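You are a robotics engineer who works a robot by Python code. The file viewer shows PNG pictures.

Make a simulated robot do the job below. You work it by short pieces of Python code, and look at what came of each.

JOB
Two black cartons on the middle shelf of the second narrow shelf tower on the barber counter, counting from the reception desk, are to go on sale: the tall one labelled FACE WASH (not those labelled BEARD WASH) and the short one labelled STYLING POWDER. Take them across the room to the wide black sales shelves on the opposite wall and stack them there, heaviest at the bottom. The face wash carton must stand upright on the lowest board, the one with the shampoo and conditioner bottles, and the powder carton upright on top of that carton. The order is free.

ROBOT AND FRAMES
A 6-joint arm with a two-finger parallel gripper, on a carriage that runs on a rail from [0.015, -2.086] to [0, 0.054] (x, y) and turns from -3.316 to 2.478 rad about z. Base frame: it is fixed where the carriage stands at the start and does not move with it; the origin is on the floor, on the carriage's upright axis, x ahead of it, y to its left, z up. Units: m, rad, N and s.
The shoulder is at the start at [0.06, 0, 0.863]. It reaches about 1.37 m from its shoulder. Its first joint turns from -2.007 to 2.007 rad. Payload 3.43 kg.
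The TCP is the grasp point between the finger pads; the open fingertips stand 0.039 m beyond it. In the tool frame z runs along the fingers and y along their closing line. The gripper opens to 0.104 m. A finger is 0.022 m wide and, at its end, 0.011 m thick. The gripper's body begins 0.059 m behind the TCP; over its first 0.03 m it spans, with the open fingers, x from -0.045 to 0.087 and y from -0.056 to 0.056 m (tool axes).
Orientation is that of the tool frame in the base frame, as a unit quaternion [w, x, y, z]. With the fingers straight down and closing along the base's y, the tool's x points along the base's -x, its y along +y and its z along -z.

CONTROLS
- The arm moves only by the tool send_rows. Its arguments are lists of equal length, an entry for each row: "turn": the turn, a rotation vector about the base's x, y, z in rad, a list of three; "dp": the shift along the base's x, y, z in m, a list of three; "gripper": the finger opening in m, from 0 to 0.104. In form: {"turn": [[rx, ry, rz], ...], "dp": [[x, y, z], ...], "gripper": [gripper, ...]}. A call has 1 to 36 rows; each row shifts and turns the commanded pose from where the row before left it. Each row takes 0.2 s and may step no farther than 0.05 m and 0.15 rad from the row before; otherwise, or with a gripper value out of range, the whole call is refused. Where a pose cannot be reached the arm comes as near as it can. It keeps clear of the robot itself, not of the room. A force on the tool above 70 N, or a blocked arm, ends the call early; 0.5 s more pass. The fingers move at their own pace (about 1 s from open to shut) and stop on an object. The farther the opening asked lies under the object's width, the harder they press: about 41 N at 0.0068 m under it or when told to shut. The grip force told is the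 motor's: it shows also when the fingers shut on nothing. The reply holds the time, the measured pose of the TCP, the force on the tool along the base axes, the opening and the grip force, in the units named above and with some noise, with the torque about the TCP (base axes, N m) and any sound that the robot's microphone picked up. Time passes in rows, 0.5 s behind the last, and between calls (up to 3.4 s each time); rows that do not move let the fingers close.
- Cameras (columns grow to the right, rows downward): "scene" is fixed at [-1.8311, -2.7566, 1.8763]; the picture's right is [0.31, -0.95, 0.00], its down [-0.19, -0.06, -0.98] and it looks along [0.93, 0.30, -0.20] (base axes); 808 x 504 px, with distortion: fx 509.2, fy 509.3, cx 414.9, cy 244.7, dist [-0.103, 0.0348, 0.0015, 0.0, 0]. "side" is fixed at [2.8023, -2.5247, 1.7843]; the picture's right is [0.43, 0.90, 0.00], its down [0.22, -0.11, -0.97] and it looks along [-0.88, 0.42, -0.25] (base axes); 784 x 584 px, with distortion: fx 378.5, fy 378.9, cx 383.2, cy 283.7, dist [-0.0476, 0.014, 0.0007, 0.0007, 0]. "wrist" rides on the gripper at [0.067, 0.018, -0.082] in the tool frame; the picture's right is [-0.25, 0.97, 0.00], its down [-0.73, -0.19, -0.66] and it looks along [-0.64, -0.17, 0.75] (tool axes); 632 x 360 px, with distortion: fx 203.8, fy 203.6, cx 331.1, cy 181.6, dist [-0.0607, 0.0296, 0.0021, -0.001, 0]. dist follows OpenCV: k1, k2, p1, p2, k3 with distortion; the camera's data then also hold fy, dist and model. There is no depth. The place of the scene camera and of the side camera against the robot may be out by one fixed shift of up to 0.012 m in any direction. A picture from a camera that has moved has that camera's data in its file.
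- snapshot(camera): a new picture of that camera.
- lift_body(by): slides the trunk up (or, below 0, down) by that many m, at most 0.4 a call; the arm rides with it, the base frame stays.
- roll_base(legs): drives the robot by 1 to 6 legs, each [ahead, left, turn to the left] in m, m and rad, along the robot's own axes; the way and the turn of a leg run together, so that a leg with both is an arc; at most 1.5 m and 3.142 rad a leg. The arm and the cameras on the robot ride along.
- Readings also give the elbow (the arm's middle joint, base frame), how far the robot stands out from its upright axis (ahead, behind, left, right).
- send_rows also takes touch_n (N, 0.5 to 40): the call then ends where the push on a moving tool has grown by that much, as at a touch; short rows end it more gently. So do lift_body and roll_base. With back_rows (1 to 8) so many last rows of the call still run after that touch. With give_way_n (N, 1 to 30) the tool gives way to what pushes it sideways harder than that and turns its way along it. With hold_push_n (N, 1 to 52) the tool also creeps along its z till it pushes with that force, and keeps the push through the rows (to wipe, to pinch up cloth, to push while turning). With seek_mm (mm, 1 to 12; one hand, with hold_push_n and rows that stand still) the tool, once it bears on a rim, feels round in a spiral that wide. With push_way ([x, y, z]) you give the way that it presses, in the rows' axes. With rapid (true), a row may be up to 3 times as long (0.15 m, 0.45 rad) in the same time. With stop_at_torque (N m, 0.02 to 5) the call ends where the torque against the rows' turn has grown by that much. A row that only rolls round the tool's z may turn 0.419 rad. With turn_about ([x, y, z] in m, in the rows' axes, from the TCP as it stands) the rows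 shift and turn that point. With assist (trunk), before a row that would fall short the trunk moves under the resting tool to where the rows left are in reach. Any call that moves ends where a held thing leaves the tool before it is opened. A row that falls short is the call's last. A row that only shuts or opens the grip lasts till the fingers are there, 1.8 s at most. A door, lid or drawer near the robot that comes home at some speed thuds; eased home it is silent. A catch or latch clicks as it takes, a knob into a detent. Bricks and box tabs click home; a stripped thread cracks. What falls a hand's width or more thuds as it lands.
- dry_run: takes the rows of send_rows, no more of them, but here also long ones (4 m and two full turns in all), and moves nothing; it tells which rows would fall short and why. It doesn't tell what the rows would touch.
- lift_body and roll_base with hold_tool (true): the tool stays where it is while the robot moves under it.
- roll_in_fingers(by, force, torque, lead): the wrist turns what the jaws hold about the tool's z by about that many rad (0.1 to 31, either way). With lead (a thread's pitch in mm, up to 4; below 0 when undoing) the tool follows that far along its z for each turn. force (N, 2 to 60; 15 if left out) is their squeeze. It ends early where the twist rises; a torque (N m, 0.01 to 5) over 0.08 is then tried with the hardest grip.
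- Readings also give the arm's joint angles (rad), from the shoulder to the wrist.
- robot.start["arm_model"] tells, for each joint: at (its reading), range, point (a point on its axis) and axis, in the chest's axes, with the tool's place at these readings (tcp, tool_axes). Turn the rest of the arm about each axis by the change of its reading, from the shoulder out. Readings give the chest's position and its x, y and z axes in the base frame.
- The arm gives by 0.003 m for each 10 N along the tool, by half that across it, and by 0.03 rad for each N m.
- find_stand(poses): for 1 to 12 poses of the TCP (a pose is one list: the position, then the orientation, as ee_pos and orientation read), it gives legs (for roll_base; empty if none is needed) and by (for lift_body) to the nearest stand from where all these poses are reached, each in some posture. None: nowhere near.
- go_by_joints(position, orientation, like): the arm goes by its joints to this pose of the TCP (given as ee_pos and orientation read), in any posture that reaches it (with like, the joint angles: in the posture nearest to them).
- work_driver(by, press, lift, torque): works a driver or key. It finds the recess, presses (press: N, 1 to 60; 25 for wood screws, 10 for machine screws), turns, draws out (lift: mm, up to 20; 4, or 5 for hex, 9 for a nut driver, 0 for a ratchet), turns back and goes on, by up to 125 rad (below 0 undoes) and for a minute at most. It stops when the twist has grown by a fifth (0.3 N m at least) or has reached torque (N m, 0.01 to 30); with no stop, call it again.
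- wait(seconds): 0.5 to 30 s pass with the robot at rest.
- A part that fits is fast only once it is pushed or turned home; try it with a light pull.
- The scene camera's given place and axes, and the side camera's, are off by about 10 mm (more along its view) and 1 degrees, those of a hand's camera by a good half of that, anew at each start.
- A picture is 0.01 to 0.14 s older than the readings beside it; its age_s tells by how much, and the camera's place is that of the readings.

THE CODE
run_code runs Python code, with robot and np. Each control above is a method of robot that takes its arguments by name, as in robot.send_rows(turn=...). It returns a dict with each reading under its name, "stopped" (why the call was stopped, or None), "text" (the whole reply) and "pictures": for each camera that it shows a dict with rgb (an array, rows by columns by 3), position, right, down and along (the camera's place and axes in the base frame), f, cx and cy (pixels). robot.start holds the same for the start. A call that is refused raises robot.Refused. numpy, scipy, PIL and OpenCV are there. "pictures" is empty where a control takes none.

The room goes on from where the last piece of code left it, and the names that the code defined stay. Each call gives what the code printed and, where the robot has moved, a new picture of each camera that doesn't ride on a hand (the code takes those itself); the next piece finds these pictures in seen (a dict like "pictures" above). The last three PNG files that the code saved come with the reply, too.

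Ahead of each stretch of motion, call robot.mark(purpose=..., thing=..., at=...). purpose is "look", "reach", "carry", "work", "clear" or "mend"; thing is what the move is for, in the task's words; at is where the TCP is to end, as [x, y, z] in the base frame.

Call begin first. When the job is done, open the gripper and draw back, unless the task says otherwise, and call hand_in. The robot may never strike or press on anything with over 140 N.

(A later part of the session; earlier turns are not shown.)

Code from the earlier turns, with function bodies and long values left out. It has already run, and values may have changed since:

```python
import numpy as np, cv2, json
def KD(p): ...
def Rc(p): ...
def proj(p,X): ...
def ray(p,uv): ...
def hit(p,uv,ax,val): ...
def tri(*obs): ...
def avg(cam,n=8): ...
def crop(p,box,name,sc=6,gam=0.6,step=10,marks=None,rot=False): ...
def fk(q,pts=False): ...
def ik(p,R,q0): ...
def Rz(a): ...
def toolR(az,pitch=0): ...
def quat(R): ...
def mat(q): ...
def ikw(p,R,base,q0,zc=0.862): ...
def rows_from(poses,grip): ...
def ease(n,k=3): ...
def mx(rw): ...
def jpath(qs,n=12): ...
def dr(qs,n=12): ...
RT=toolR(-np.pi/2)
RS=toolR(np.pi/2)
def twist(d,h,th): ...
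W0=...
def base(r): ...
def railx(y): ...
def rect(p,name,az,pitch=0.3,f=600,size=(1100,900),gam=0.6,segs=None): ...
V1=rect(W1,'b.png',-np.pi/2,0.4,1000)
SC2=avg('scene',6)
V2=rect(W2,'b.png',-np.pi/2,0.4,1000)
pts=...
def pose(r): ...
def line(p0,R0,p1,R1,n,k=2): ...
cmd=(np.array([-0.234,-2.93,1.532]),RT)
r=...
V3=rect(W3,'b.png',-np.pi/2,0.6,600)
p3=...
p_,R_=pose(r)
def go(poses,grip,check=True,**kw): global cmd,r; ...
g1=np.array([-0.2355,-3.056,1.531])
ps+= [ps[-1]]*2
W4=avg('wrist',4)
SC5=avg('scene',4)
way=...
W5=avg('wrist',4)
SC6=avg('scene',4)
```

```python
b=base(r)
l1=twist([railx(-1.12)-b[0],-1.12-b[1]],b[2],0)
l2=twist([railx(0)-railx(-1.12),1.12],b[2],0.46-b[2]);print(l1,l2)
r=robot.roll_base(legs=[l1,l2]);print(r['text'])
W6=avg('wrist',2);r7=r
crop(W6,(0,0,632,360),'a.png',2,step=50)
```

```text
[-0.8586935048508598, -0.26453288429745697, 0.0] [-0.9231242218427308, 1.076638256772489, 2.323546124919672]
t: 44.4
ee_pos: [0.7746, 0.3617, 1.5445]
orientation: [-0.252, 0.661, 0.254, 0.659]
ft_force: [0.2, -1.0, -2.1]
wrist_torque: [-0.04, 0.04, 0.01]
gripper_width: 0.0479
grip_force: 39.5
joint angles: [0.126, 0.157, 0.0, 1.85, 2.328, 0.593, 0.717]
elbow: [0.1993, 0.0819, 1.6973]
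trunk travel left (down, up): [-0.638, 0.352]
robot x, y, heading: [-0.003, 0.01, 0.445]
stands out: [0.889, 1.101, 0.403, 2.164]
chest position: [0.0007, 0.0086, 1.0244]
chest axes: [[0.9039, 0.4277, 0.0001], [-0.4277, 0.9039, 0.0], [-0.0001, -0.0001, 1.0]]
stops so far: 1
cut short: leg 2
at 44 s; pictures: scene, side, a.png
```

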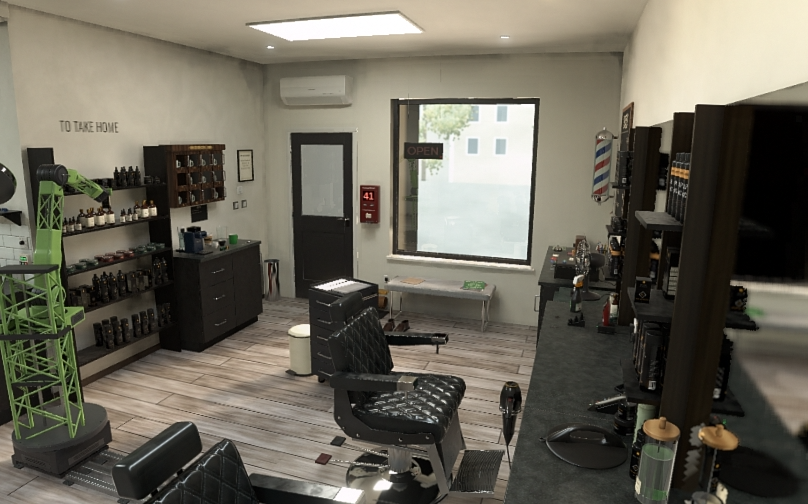

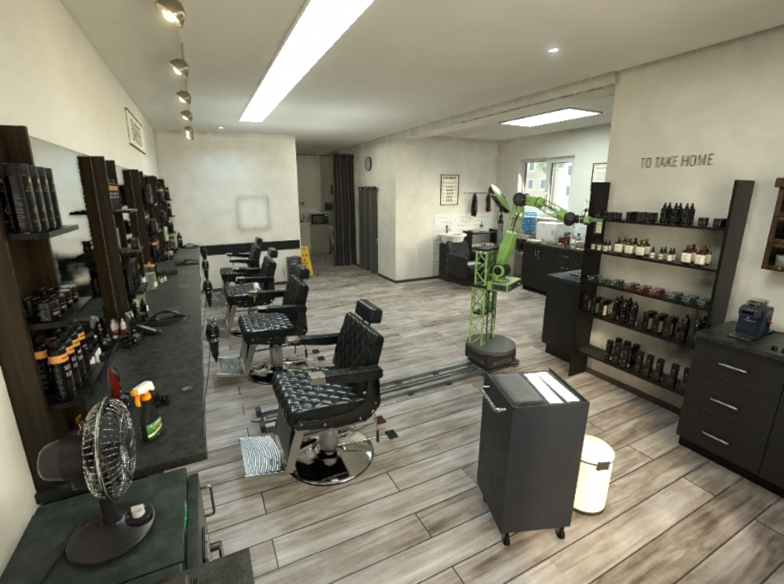

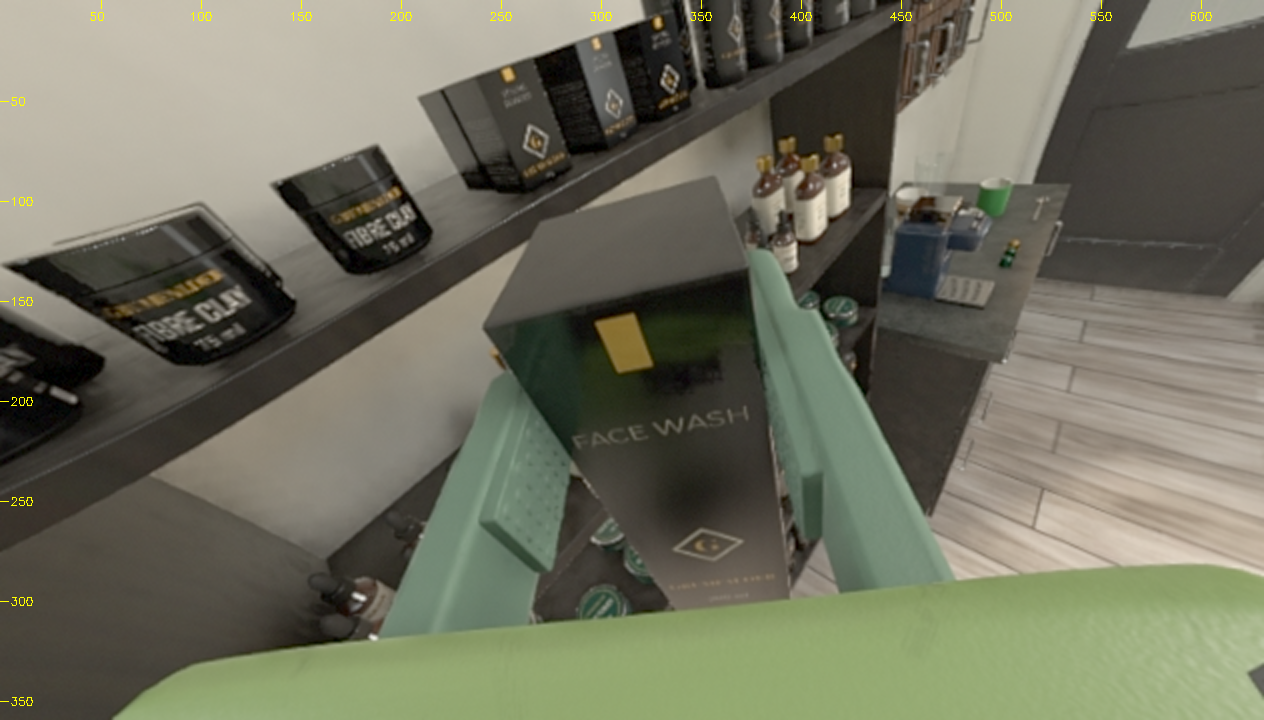

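```python
h=lambda u:((u[0]+.5)/2-.5,(u[1]+.5)/2-.5)
for n,a,b in [('d1',(75,263),(536,141)),('d2',(185,227),(615,105)),('d3',(247,196),(670,80)),('board corner',(563,238),(884,190)),('mug',(686,222),(993,196)),('cab corner',(698,337),(1000,360))]:
    print(n,*tri((W0,h(a)),(W6,h(b))))
def xline(*obs):
    A=[];bb=[]
    for p,uv in obs:
        o,d=ray(p,uv);n=np.array([-d[2],d[1]]);n/=np.linalg.norm(n);A.append(n);bb.append(n@o[1:])
    return np.linalg.lstsq(np.array(A),np.array(bb),rcond=None)[0]
print('top board front edge y,z',xline((W0,h((100,305))),(W0,h((300,215))),(W6,h((100,430))),(W6,h((500,222)))))
SD7=avg('side',6);SC7=avg('scene',4)
crop(SD7,(530,180,660,260),'a.png',9,marks=proj(SD7,[r['ee_pos']]))
crop(SC2,(40,280,200,410),'b.png',7)
```

```text
d1 [0.8755 0.5566 1.5722] [0.0004, 0.0004]
d2 [0.9516 0.5608 1.5717] [0.0004, 0.0004]
d3 [1.0175 0.5622 1.5748] [0.0026, 0.0026]
board corner [1.547  0.5666 1.2596] [0.0027, 0.0027]
mug [2.2775 0.4819 0.9479] [0.0003, 0.0003]
cab corner [1.6029 0.3074 0.8782] [0.0012, 0.0012]
top board front edge y,z [0.5548 1.5419]
at 44 s; pictures: a.png, b.png
```

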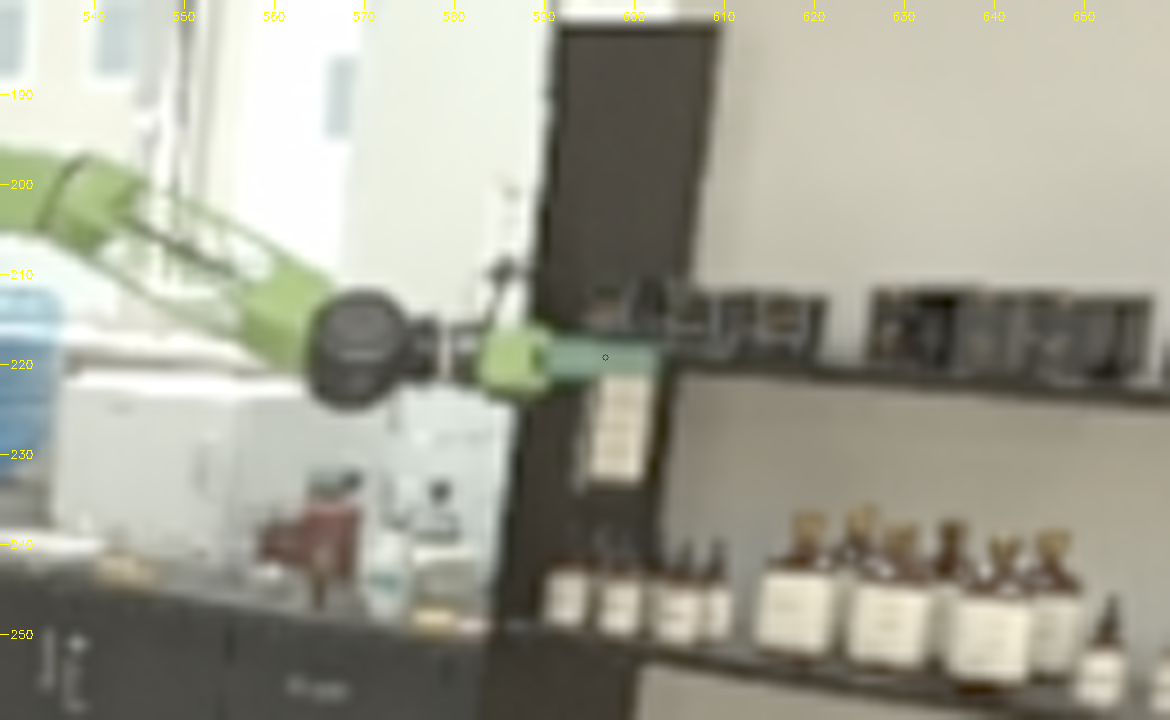

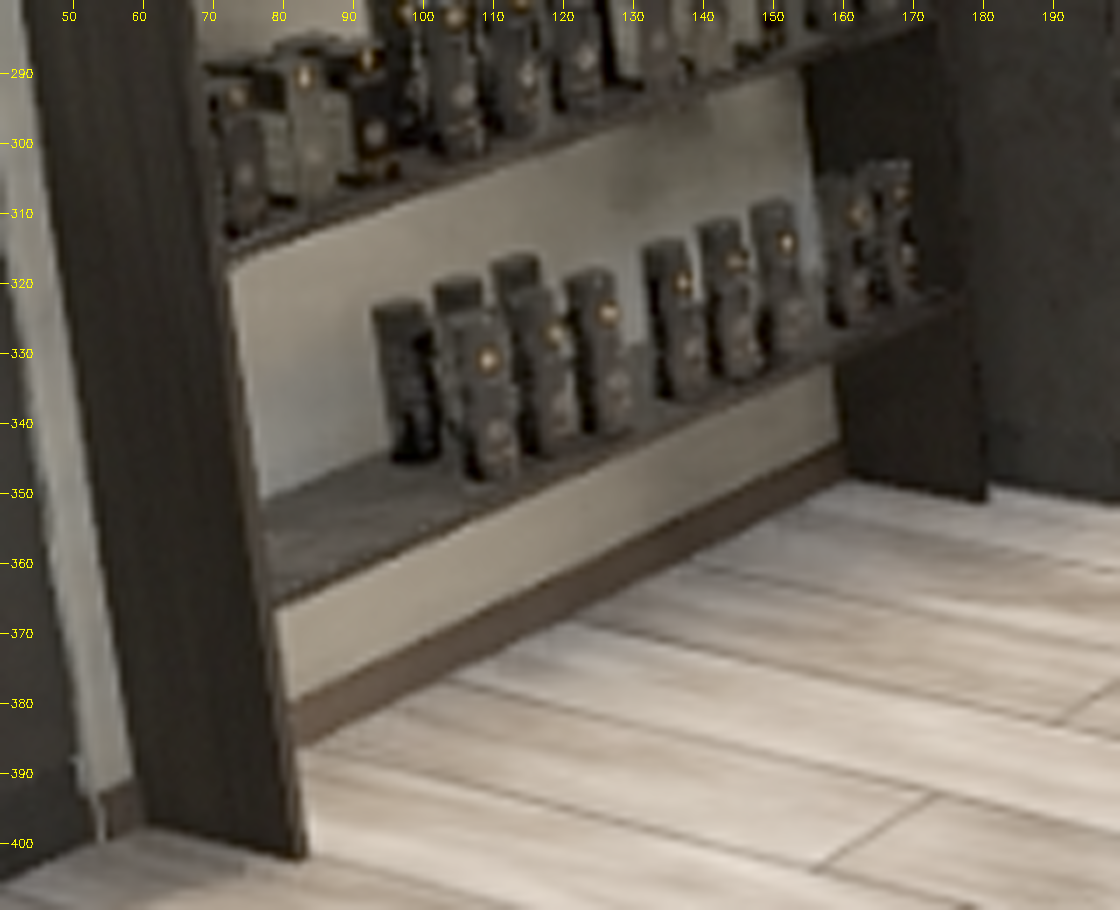

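```python
robot.mark(purpose='carry',thing='face wash carton',at=[0.72,0.63,0.41])
r=robot.lift_body(by=-0.16);print(r['text'])
if r['stopped'] is None:
    W7=avg('wrist',1)
    ps=line(*pose(r),np.array([0.72,0.44,0.47]),RS,23,3)
    q=np.array(r['joint angles'])
    for p_,R_ in ps[::4]+[ps[-1]]:
        q,e,pp=ikw(p_,R_,base(r),q,r['chest position'][2]);print(q,pp[3])
    go(ps,0.041)
W8=avg('wrist',6);r8=r
V8=rect(W8,'b.png',np.pi/2,0.6,400,gam=0.5)
SD8=avg('side',6);SC8=avg('scene',6)
crop(SD8,(530,290,660,390),'a.png',9,marks=proj(SD8,[r['ee_pos']]))
crop(SC8,(50,300,180,410),'c.png',8,marks=proj(SC8,[r['ee_pos']]))
```

```text
t: 46.9
ee_pos: [0.7738, 0.3607, 1.3849]
orientation: [-0.253, 0.661, 0.255, 0.659]
ft_force: [-0.4, 0.0, -2.3]
wrist_torque: [-0.06, -0.01, 0.03]
gripper_width: 0.0479
grip_force: 39.9
joint angles: [0.126, 0.157, 0.0, 1.852, 2.33, 0.593, 0.716]
elbow: [0.2001, 0.0842, 1.5377]
trunk travel left (down, up): [-0.478, 0.512]
robot x, y, heading: [-0.003, 0.0101, 0.445]
stands out: [0.889, 1.102, 0.404, 2.164]
chest position: [0.0008, 0.0083, 0.8646]
chest axes: [[0.9038, 0.4279, -0.0001], [-0.4279, 0.9038, 0.0], [0.0001, 0.0, 1.0]]
stops so far: 1
[0.1263 0.1553 0.     1.8543 2.3286 0.5944 0.716 ] [0.2    0.0814 1.5391]
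[0.1413 0.2453 0.     2.0186 2.3806 0.8499 0.558 ] [0.258  0.097  1.5227]
[0.1584 0.4565 0.     2.1739 2.3468 1.1937 0.3559] [0.387  0.1308 1.4635]
[0.1685 0.7309 0.     2.2131 2.2321 1.4465 0.1552] [0.5317 0.1677 1.3474]
[ 0.1711  1.0198  0.      2.1313  2.0754  1.5743 -0.0084] [0.6448 0.1978 1.1863]
[ 0.1661  1.2938  0.      1.94    1.9152  1.6017 -0.0868] [0.7058 0.2183 1.0087]
[ 0.1618  1.4055  0.      1.8285  1.8501  1.5964 -0.0889] [0.7164 0.2244 0.9324]
t: 51.9
ee_pos: [0.7223, 0.444, 0.4692]
orientation: [-0.499, 0.501, 0.5, 0.5]
ft_force: [0.3, -0.5, -2.6]
wrist_torque: [-0.02, -0.03, -0.02]
gripper_width: 0.0479
grip_force: 40.3
joint angles: [0.157, 1.405, 0.0, 1.824, 1.855, 1.593, -0.082]
elbow: [0.7152, 0.2264, 0.9309]
joints allow a turn about the tool's z of: [2.967, -2.793]
trunk travel left (down, up): [-0.478, 0.512]
robot x, y, heading: [-0.003, 0.0101, 0.445]
stands out: [0.882, 1.102, 0.404, 2.164]
chest position: [0.0007, 0.0083, 0.8646]
chest axes: [[0.9038, 0.4279, -0.0001], [-0.4279, 0.9038, 0.0], [0.0, 0.0, 1.0]]
stops so far: 1
at 52 s; pictures: scene, side, b.png, a.png, c.png
```

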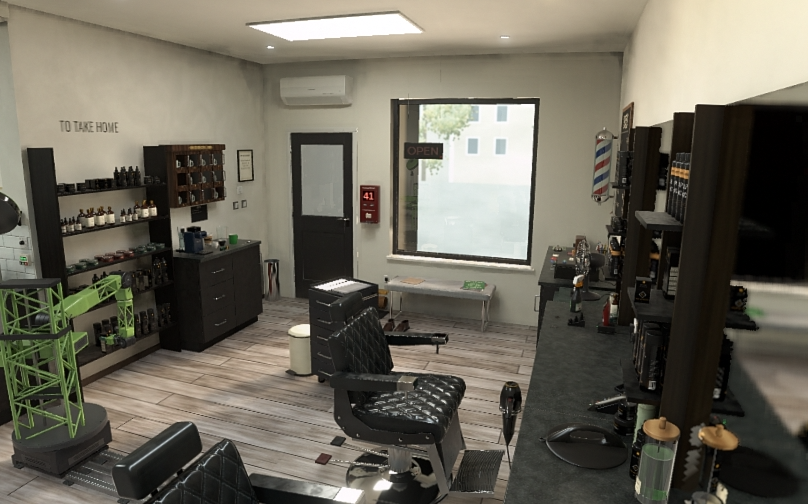

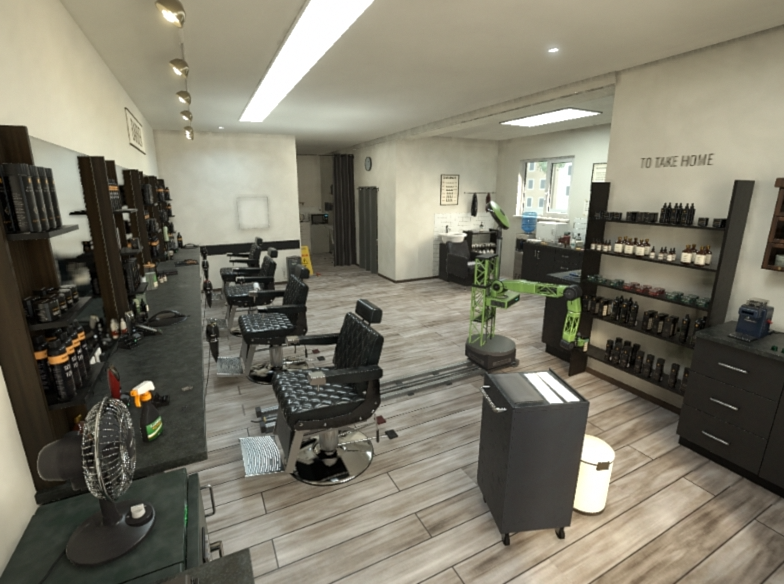

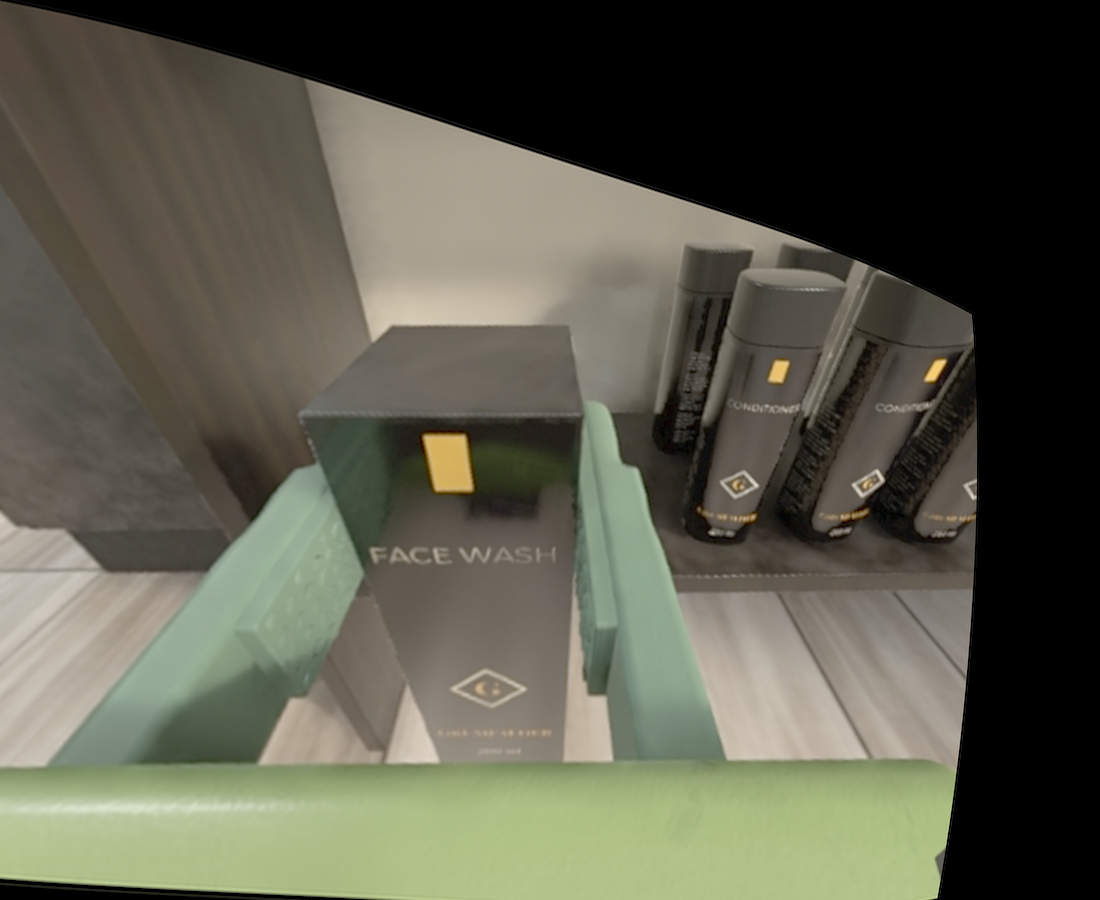

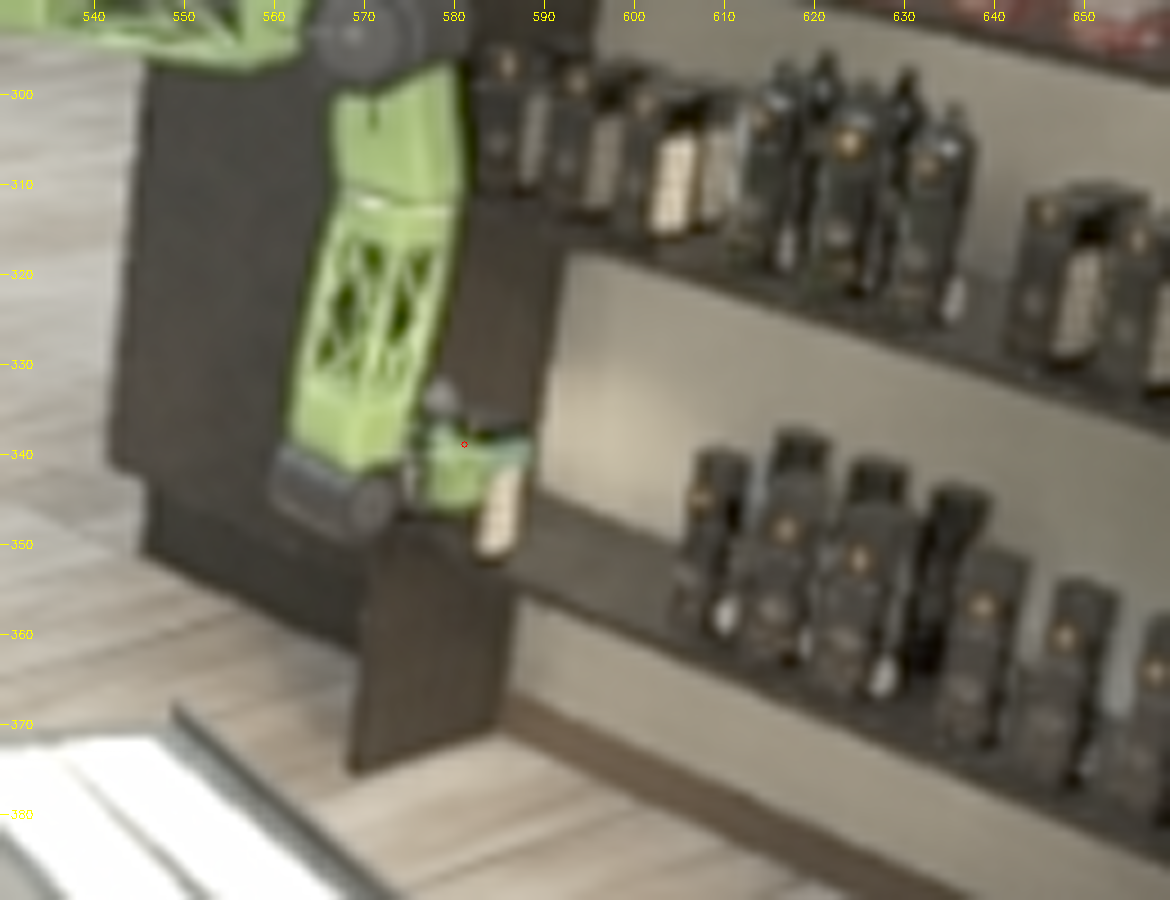

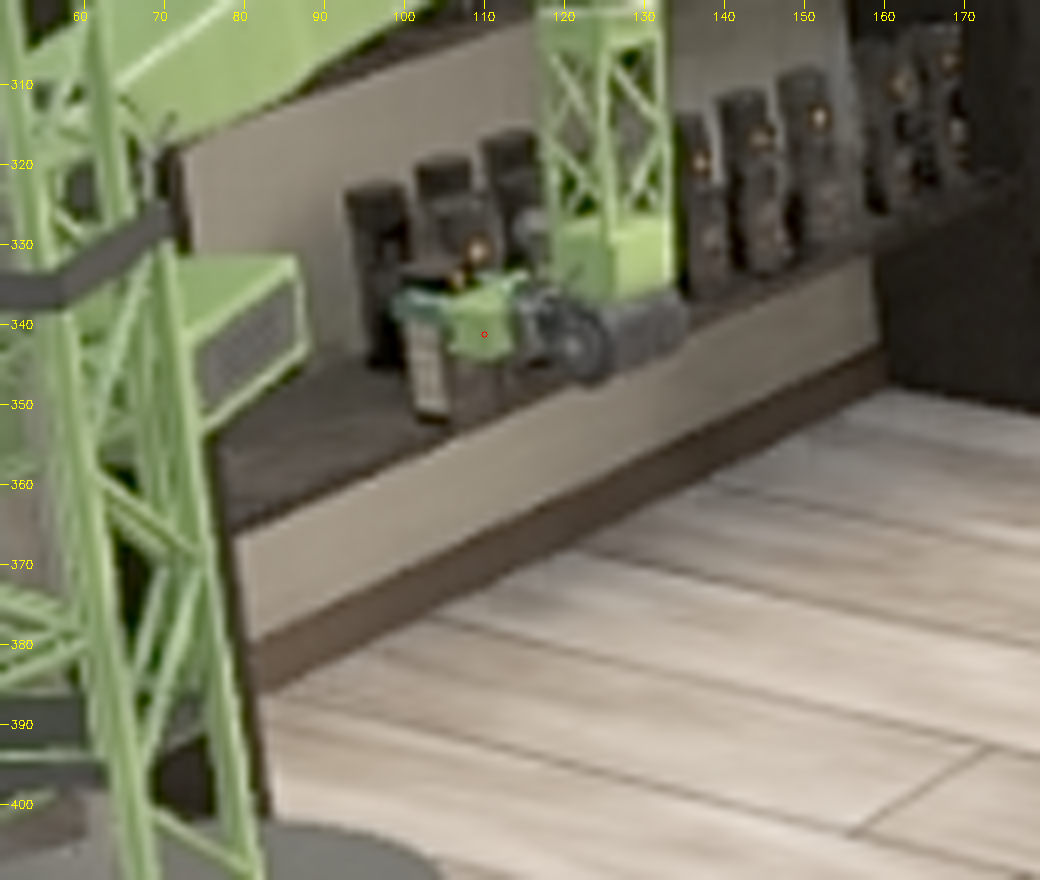

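```python
print('panel foot',hit(V8,(385,752),2,0),hit(V8,(367,750),2,0))
for y in (0.545,0.555,0.565):
    X=hit(V8,(780,575),1,y);z=X[2]
    print(y,X,'back',hit(V8,(630,413),2,z),'bottle',hit(V8,(684,525),2,z),hit(V8,(722,543),2,z),hit(V8,(655,445),2,z))
print('logo',tri((V8,(778,372)),(SD8,(607.5-2.5,345-1.5))),tri((V8,(935,371)),(SD8,(617-2.5,348.3-1.5))),tri((V8,(778,372)),(SC8,(109.3+6,330.8+3.5))))
print('edge',xline((V8,(780,575)),(W0,h((622,575)))))
crop(W0,(230,190,370,320),'a.png',8,marks=proj(W0,[[x,0.555,z] for x in (1.2,1.3,1.4,1.5) for z in (0.30,0.67)]))
```

```text
panel foot [0.5529 0.5423 0.    ] [0.5318 0.5442 0.    ]
0.545 [0.9017 0.545  0.3049] back [0.8345 0.779  0.3049] bottle [0.8475 0.594  0.3049] [0.8713 0.5748 0.3049] [0.8493 0.7104 0.3049]
0.555 [0.9105 0.555  0.2922] back [0.8397 0.8018 0.2922] bottle [0.8534 0.6067 0.2922] [0.8785 0.5865 0.2922] [0.8553 0.7295 0.2922]
0.565 [0.9194 0.565  0.2795] back [0.8449 0.8246 0.2795] bottle [0.8593 0.6194 0.2795] [0.8857 0.5981 0.2795] [0.8613 0.7485 0.2795]
logo (array([0.867 , 0.573 , 0.4507]), [0.0044, 0.0044]) (array([0.9549, 0.5739, 0.4522]), [0.0056, 0.0056]) (array([0.8285, 0.5089, 0.4757]), [0.0019, 0.0019])
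edge [0.614  0.2174]
at 52 s; pictures: a.png
```

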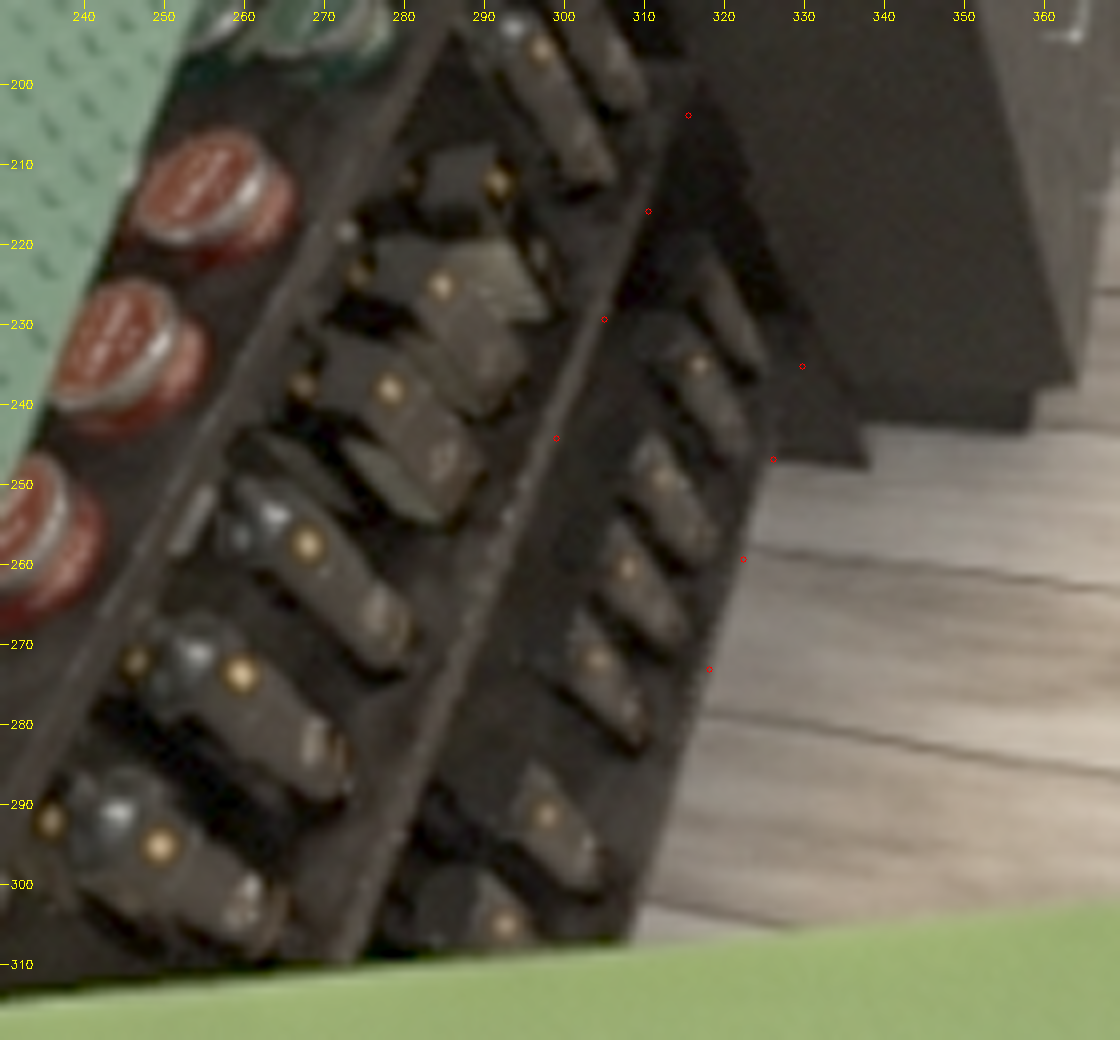

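```python
robot.mark(purpose='carry',thing='face wash carton',at=[0.71,0.635,0.415])
go(line(*cmd,np.array([0.71,0.63,0.44]),RS,7),0.041)
W9=avg('wrist',6);r9=r
V9=rect(W9,'b.png',np.pi/2+0.4,0.6,400,gam=0.5)
SD9=avg('side',6);SC9=avg('scene',6)
crop(SD9,(560,310,640,380),'a.png',12,marks=proj(SD9,[r['ee_pos']]))
crop(SC9,(60,315,140,385),'c.png',12,marks=proj(SC9,[r['ee_pos']]))
```

```text
t: 53.7
ee_pos: [0.7119, 0.6306, 0.4414]
orientation: [-0.498, 0.5, 0.501, 0.501]
ft_force: [0.7, -0.5, -1.4]
wrist_torque: [-0.03, -0.02, 0.01]
gripper_width: 0.0479
grip_force: 39.7
joint angles: [-0.084, 1.454, 0.0, 1.637, 2.098, 1.545, 0.04]
elbow: [0.6541, 0.3788, 0.8989]
joints allow a turn about the tool's z of: [2.967, -2.967]
trunk travel left (down, up): [-0.478, 0.512]
robot x, y, heading: [-0.003, 0.0101, 0.445]
stands out: [0.953, 1.101, 0.404, 2.165]
chest position: [0.0007, 0.0083, 0.8646]
chest axes: [[0.9039, 0.4277, 0.0], [-0.4277, 0.9039, 0.0], [0.0, 0.0, 1.0]]
stops so far: 1
at 54 s; pictures: scene, side, b.png, a.png, c.png
```

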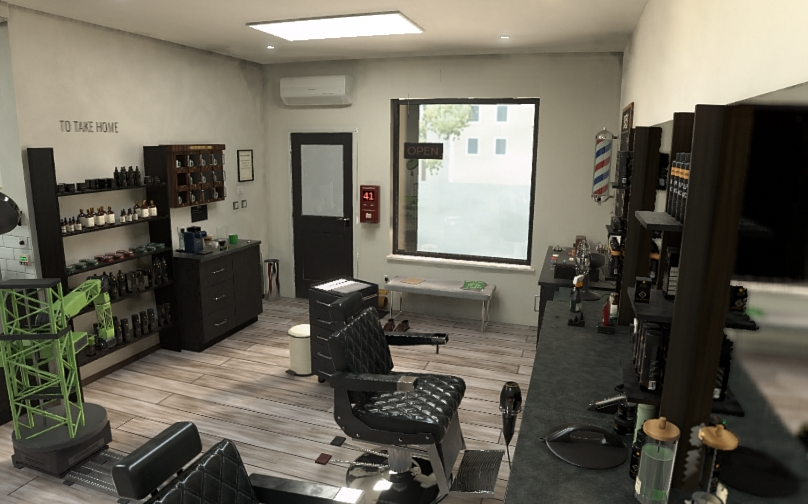

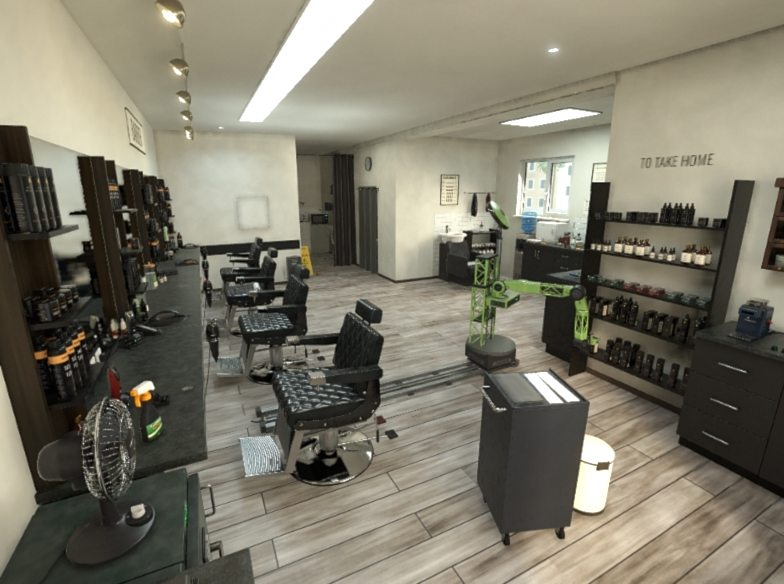

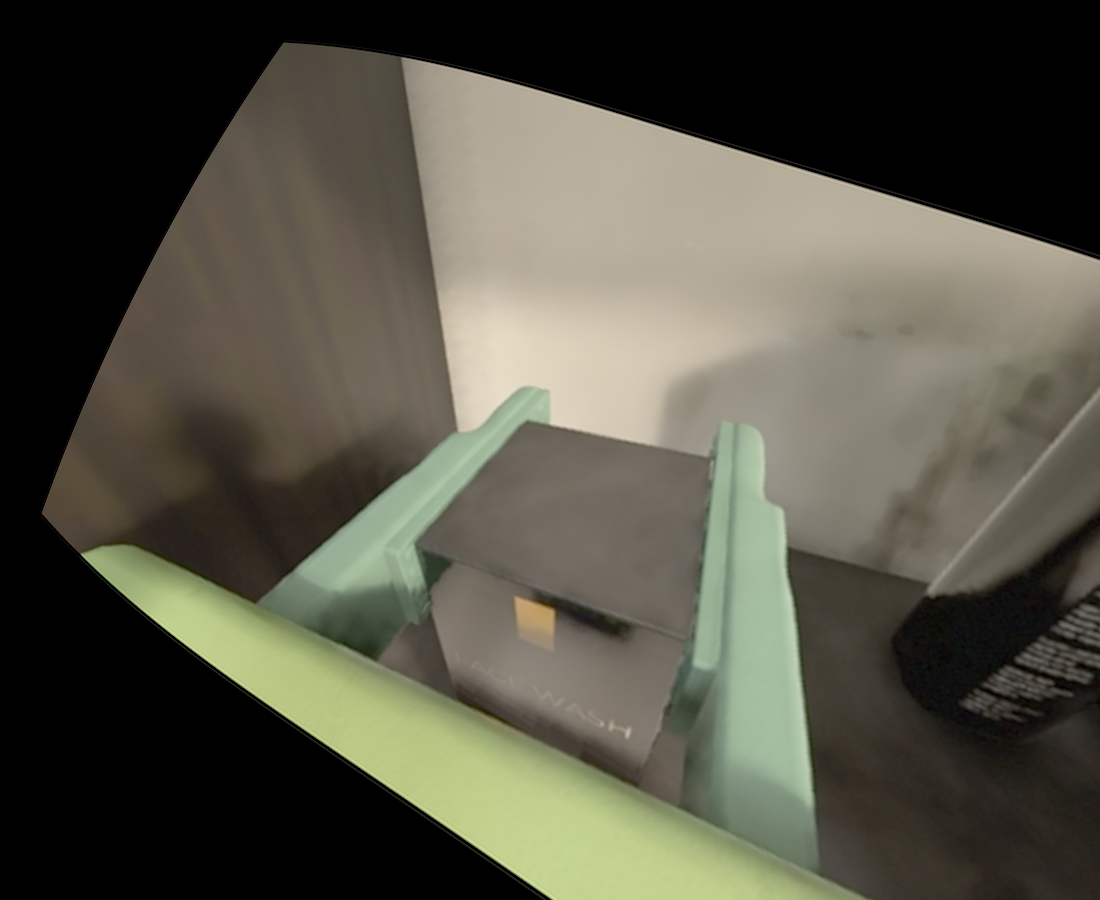

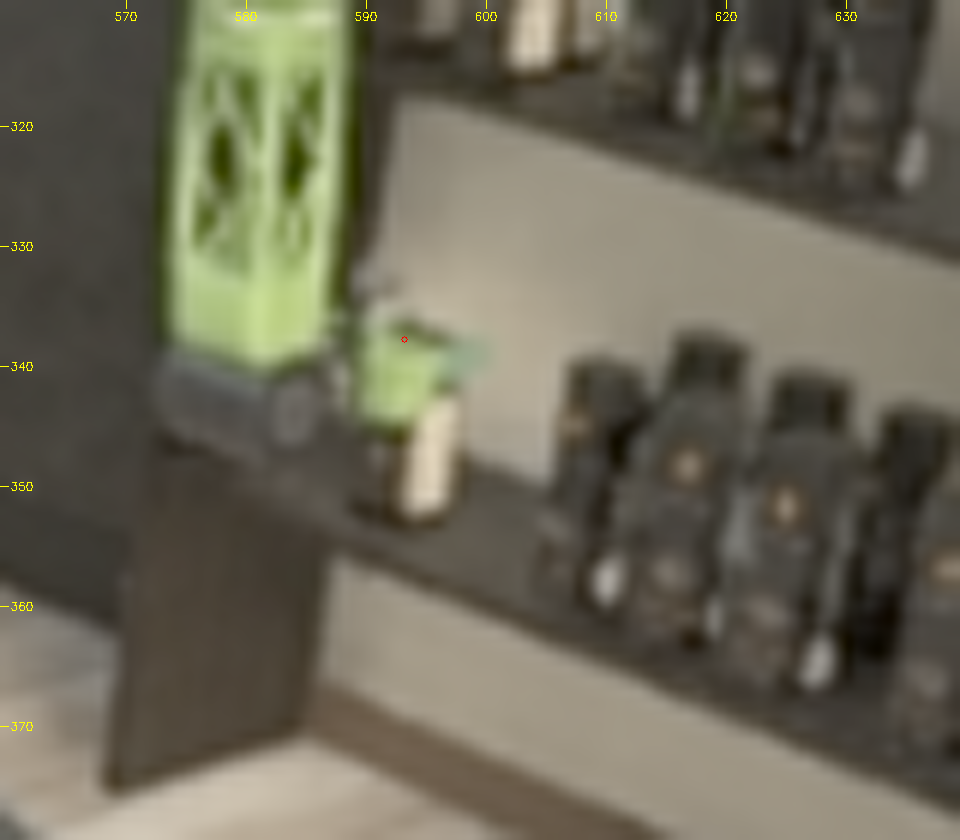

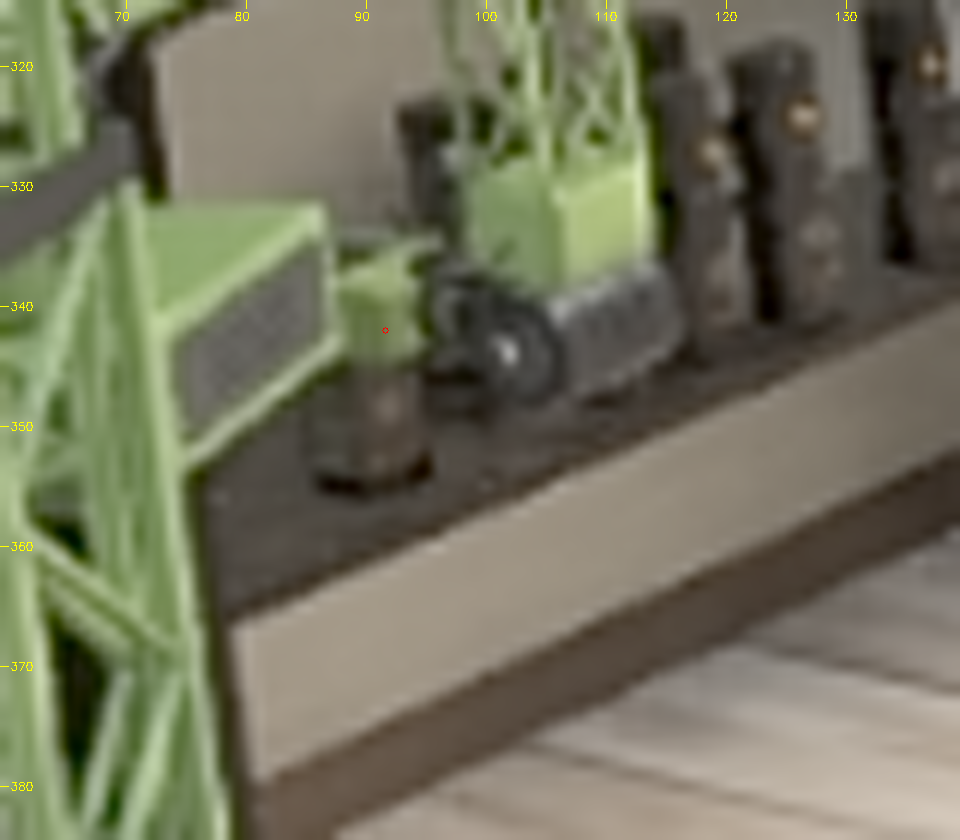

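```python
rr=robot.wait(seconds=0.6);print(rr['text'])
W10=avg('wrist',6)
V10=rect(W10,'b.png',np.pi/2,0.6,600,gam=0.5)
V8b=rect(W8,'c.png',np.pi/2,0.6,600,gam=0.5)
crop(W10,(200,90,450,330),'a.png',4,gam=0.5)
```

```text
t: 54.4
ee_pos: [0.7115, 0.6305, 0.4413]
orientation: [-0.499, 0.499, 0.502, 0.5]
ft_force: [1.1, -0.2, 0.7]
mean force: [1.0, -0.01, 0.64]
wrist_torque: [-0.03, -0.11, 0.02]
gripper_width: 0.0479
grip_force: 40.3
joint angles: [-0.084, 1.454, 0.0, 1.639, 2.096, 1.545, 0.04]
elbow: [0.6541, 0.3788, 0.8989]
trunk travel left (down, up): [-0.478, 0.512]
robot x, y, heading: [-0.003, 0.0101, 0.445]
stands out: [0.953, 1.102, 0.404, 2.164]
chest position: [0.0007, 0.0083, 0.8646]
chest axes: [[0.9038, 0.4279, 0.0], [-0.4279, 0.9038, 0.0], [0.0, 0.0, 1.0]]
stops so far: 1
at 54 s; pictures: scene, side, b.png, c.png, a.png
```

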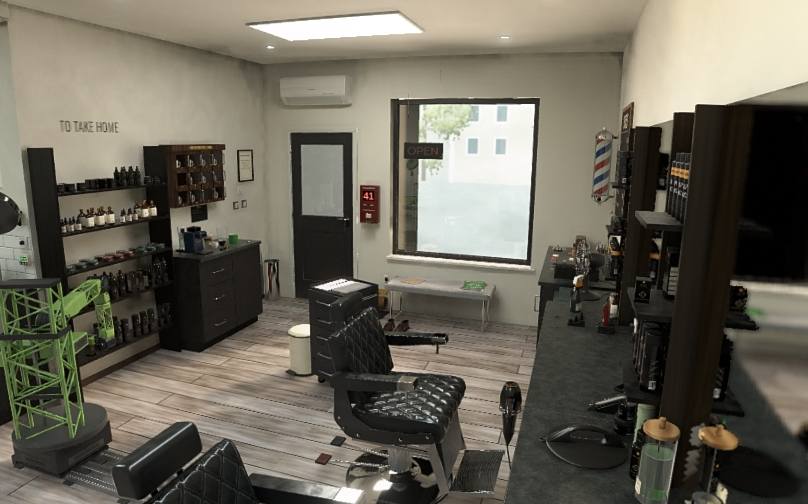

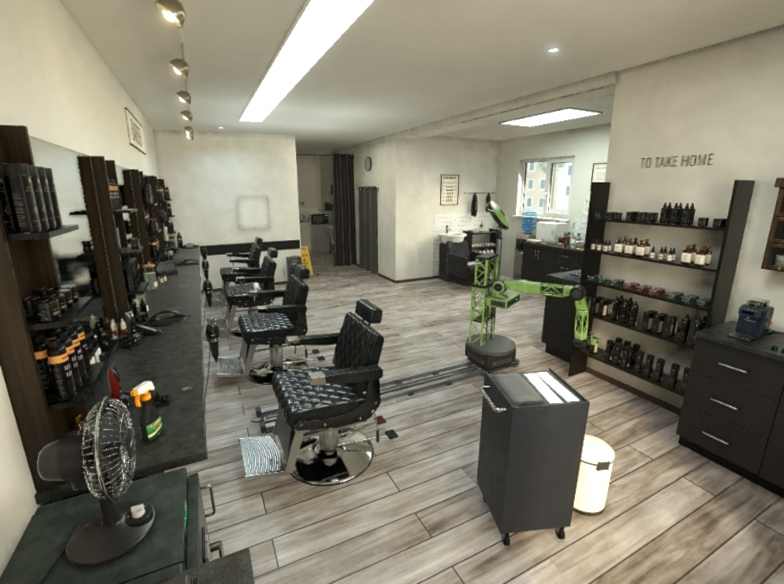

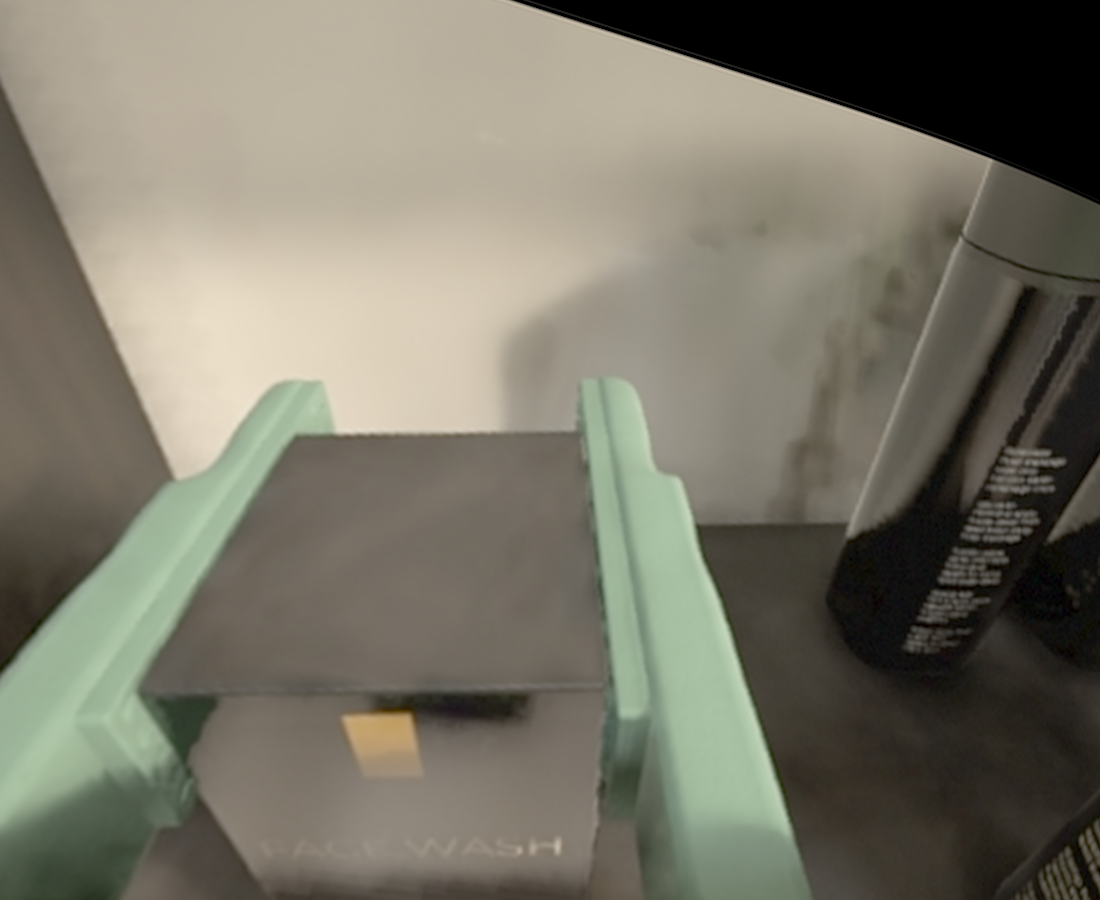

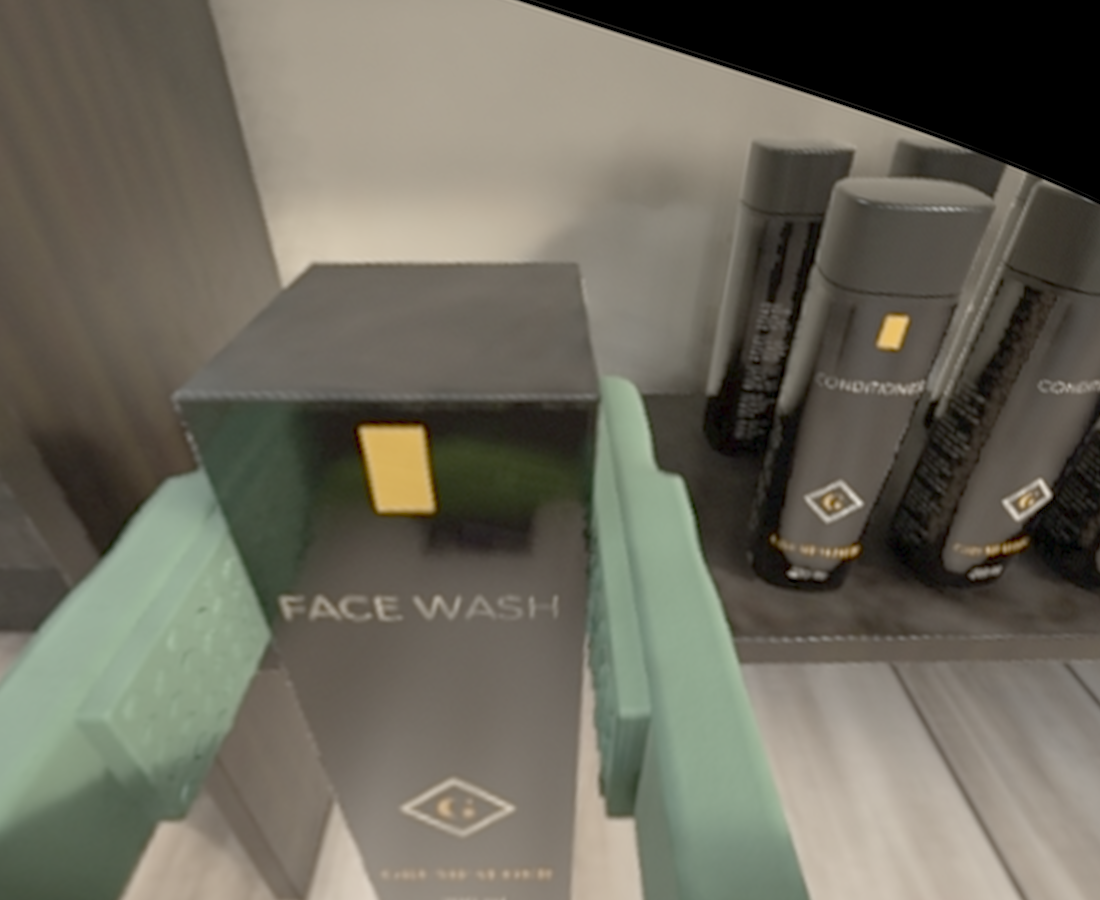

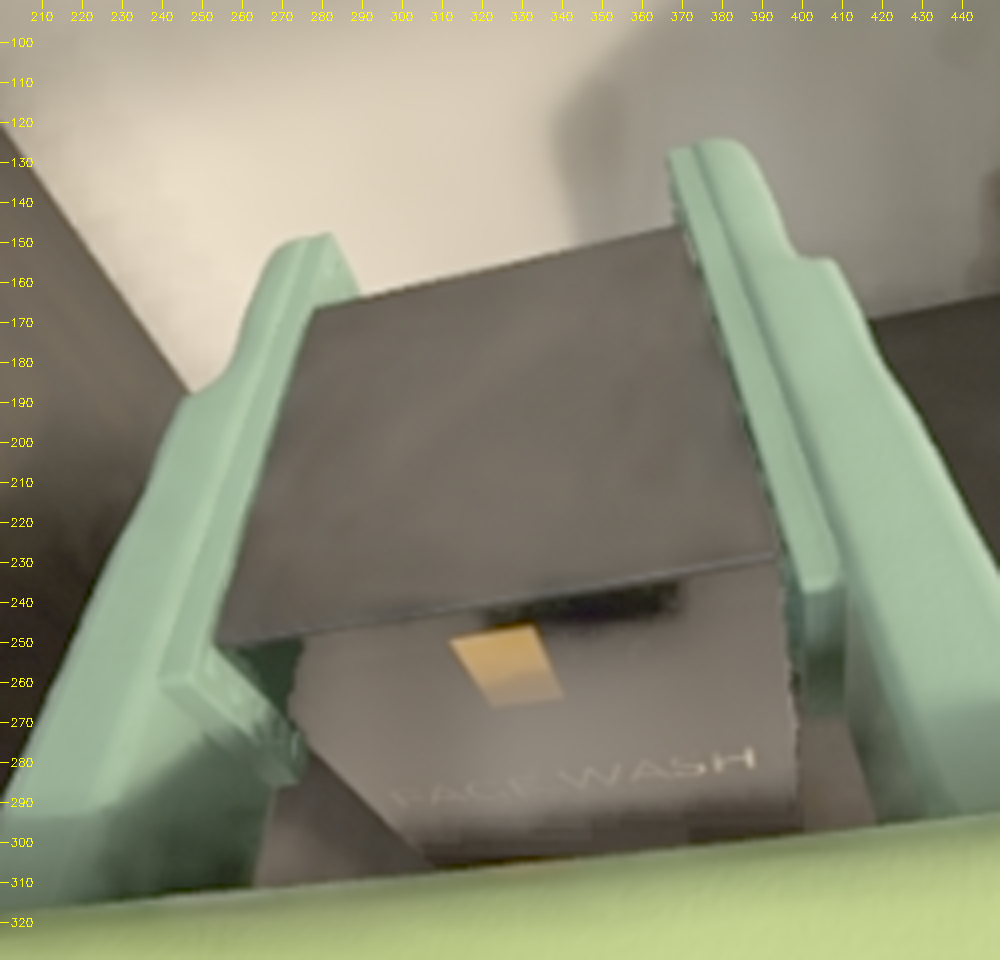

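```python
def pair(V,a,b,w):
    o,d1=ray(V,a);_,d2=ray(V,b)
    d1=d1/np.linalg.norm(d1[1:]);d2=d2/np.linalg.norm(d2[1:]);t=w/abs(d2[0]-d1[0])
    return o+t*d1,o+t*d2
for V,rr_,pp in ((V8b,r8,[((315,263),(579,263)),((176,397),(598,397)),((378,899),(570,899))]),(V10,rr,[((295,435),(581,431)),((140,691),(606,688)),((266,897),(587,897))])):
    Ms=[]
    for a,b in pp:
        A,B=pair(V,a,b,0.048);Ms.append((A+B)/2);print(A,B,(A+B)/2-rr_['ee_pos'])
    d=Ms[0]-Ms[1];e=Ms[1]-Ms[2];print('top slope',np.degrees(np.arctan2(d[2],d[1])),'depth',np.linalg.norm(d),'front lean',np.degrees(np.arctan2(e[1],e[2])))
print('back edge y,z',xline((V8b,(680,394)),(V10,(780,524))))
```

```text
[0.6967 0.4711 0.5035] [0.7447 0.4711 0.5035] [-0.0016  0.0271  0.0343]
[0.6969 0.4216 0.5034] [0.7449 0.4216 0.5034] [-0.0014 -0.0224  0.0342]
[0.6964 0.4223 0.3597] [0.7444 0.4223 0.3597] [-0.0019 -0.0217 -0.1095]
top slope 0.027093338659190388 depth 0.04950468222721621 front lean -0.27459644167201525
[0.6862 0.6324 0.4543] [0.7342 0.6328 0.4549] [-0.0013  0.0021  0.0133]
[0.6868 0.5849 0.4537] [0.7348 0.5851 0.4539] [-0.0007 -0.0455  0.0125]
[0.6865 0.5842 0.4033] [0.7345 0.5842 0.4033] [-0.001  -0.0463 -0.038 ]
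top slope 0.9538820546945802 depth 0.0476227801425215 front lean 0.9016315841621544
back edge y,z [0.7788 0.3055]
at 54 s; pictures: none, as the robot has not moved
```

```python
robot.mark(purpose='clear',thing='face wash carton',at=[0.715,0.46,0.50])
go([cmd,cmd],[0.078],check=False)
W11=avg('wrist',6);r11=r
V11=rect(W11,'b.png',np.pi/2,0.6,600,gam=0.5)
RP=toolR(-np.pi/2-0.03)
BT=(0.0145,-2.01,-1.85)
for p_ in ([-0.178,-2.80,1.475],[-0.183,-2.966,1.458]):
    print(ikw(p_,RP,BT,[0,.3,0,1.8,2.5,.6,.5],1.024)[0])
```

```text
t: 55.1
ee_pos: [0.7115, 0.6305, 0.4412]
orientation: [-0.499, 0.499, 0.502, 0.5]
ft_force: [0.8, -0.4, 0.3]
mean force: [0.23, -0.01, 0.09]
wrist_torque: [-0.02, -0.05, 0.0]
gripper_width: 0.0783
grip_force: 0.1
joint angles: [-0.084, 1.454, 0.0, 1.639, 2.096, 1.545, 0.04]
elbow: [0.6541, 0.3788, 0.8989]
joints allow a turn about the tool's z of: [2.967, -2.967]
trunk travel left (down, up): [-0.478, 0.512]
robot x, y, heading: [-0.003, 0.0101, 0.445]
stands out: [0.969, 1.102, 0.404, 2.164]
chest position: [0.0007, 0.0083, 0.8646]
chest axes: [[0.9038, 0.4279, 0.0], [-0.4279, 0.9038, 0.0], [0.0, 0.0, 1.0]]
stops so far: 1
[0.0372 0.139  0.     2.043  2.6674 0.6671 0.3833]
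[-0.0293  0.3604  0.      1.7471  2.7295  0.576   0.3514]
at 55 s; pictures: scene, side, b.png
```

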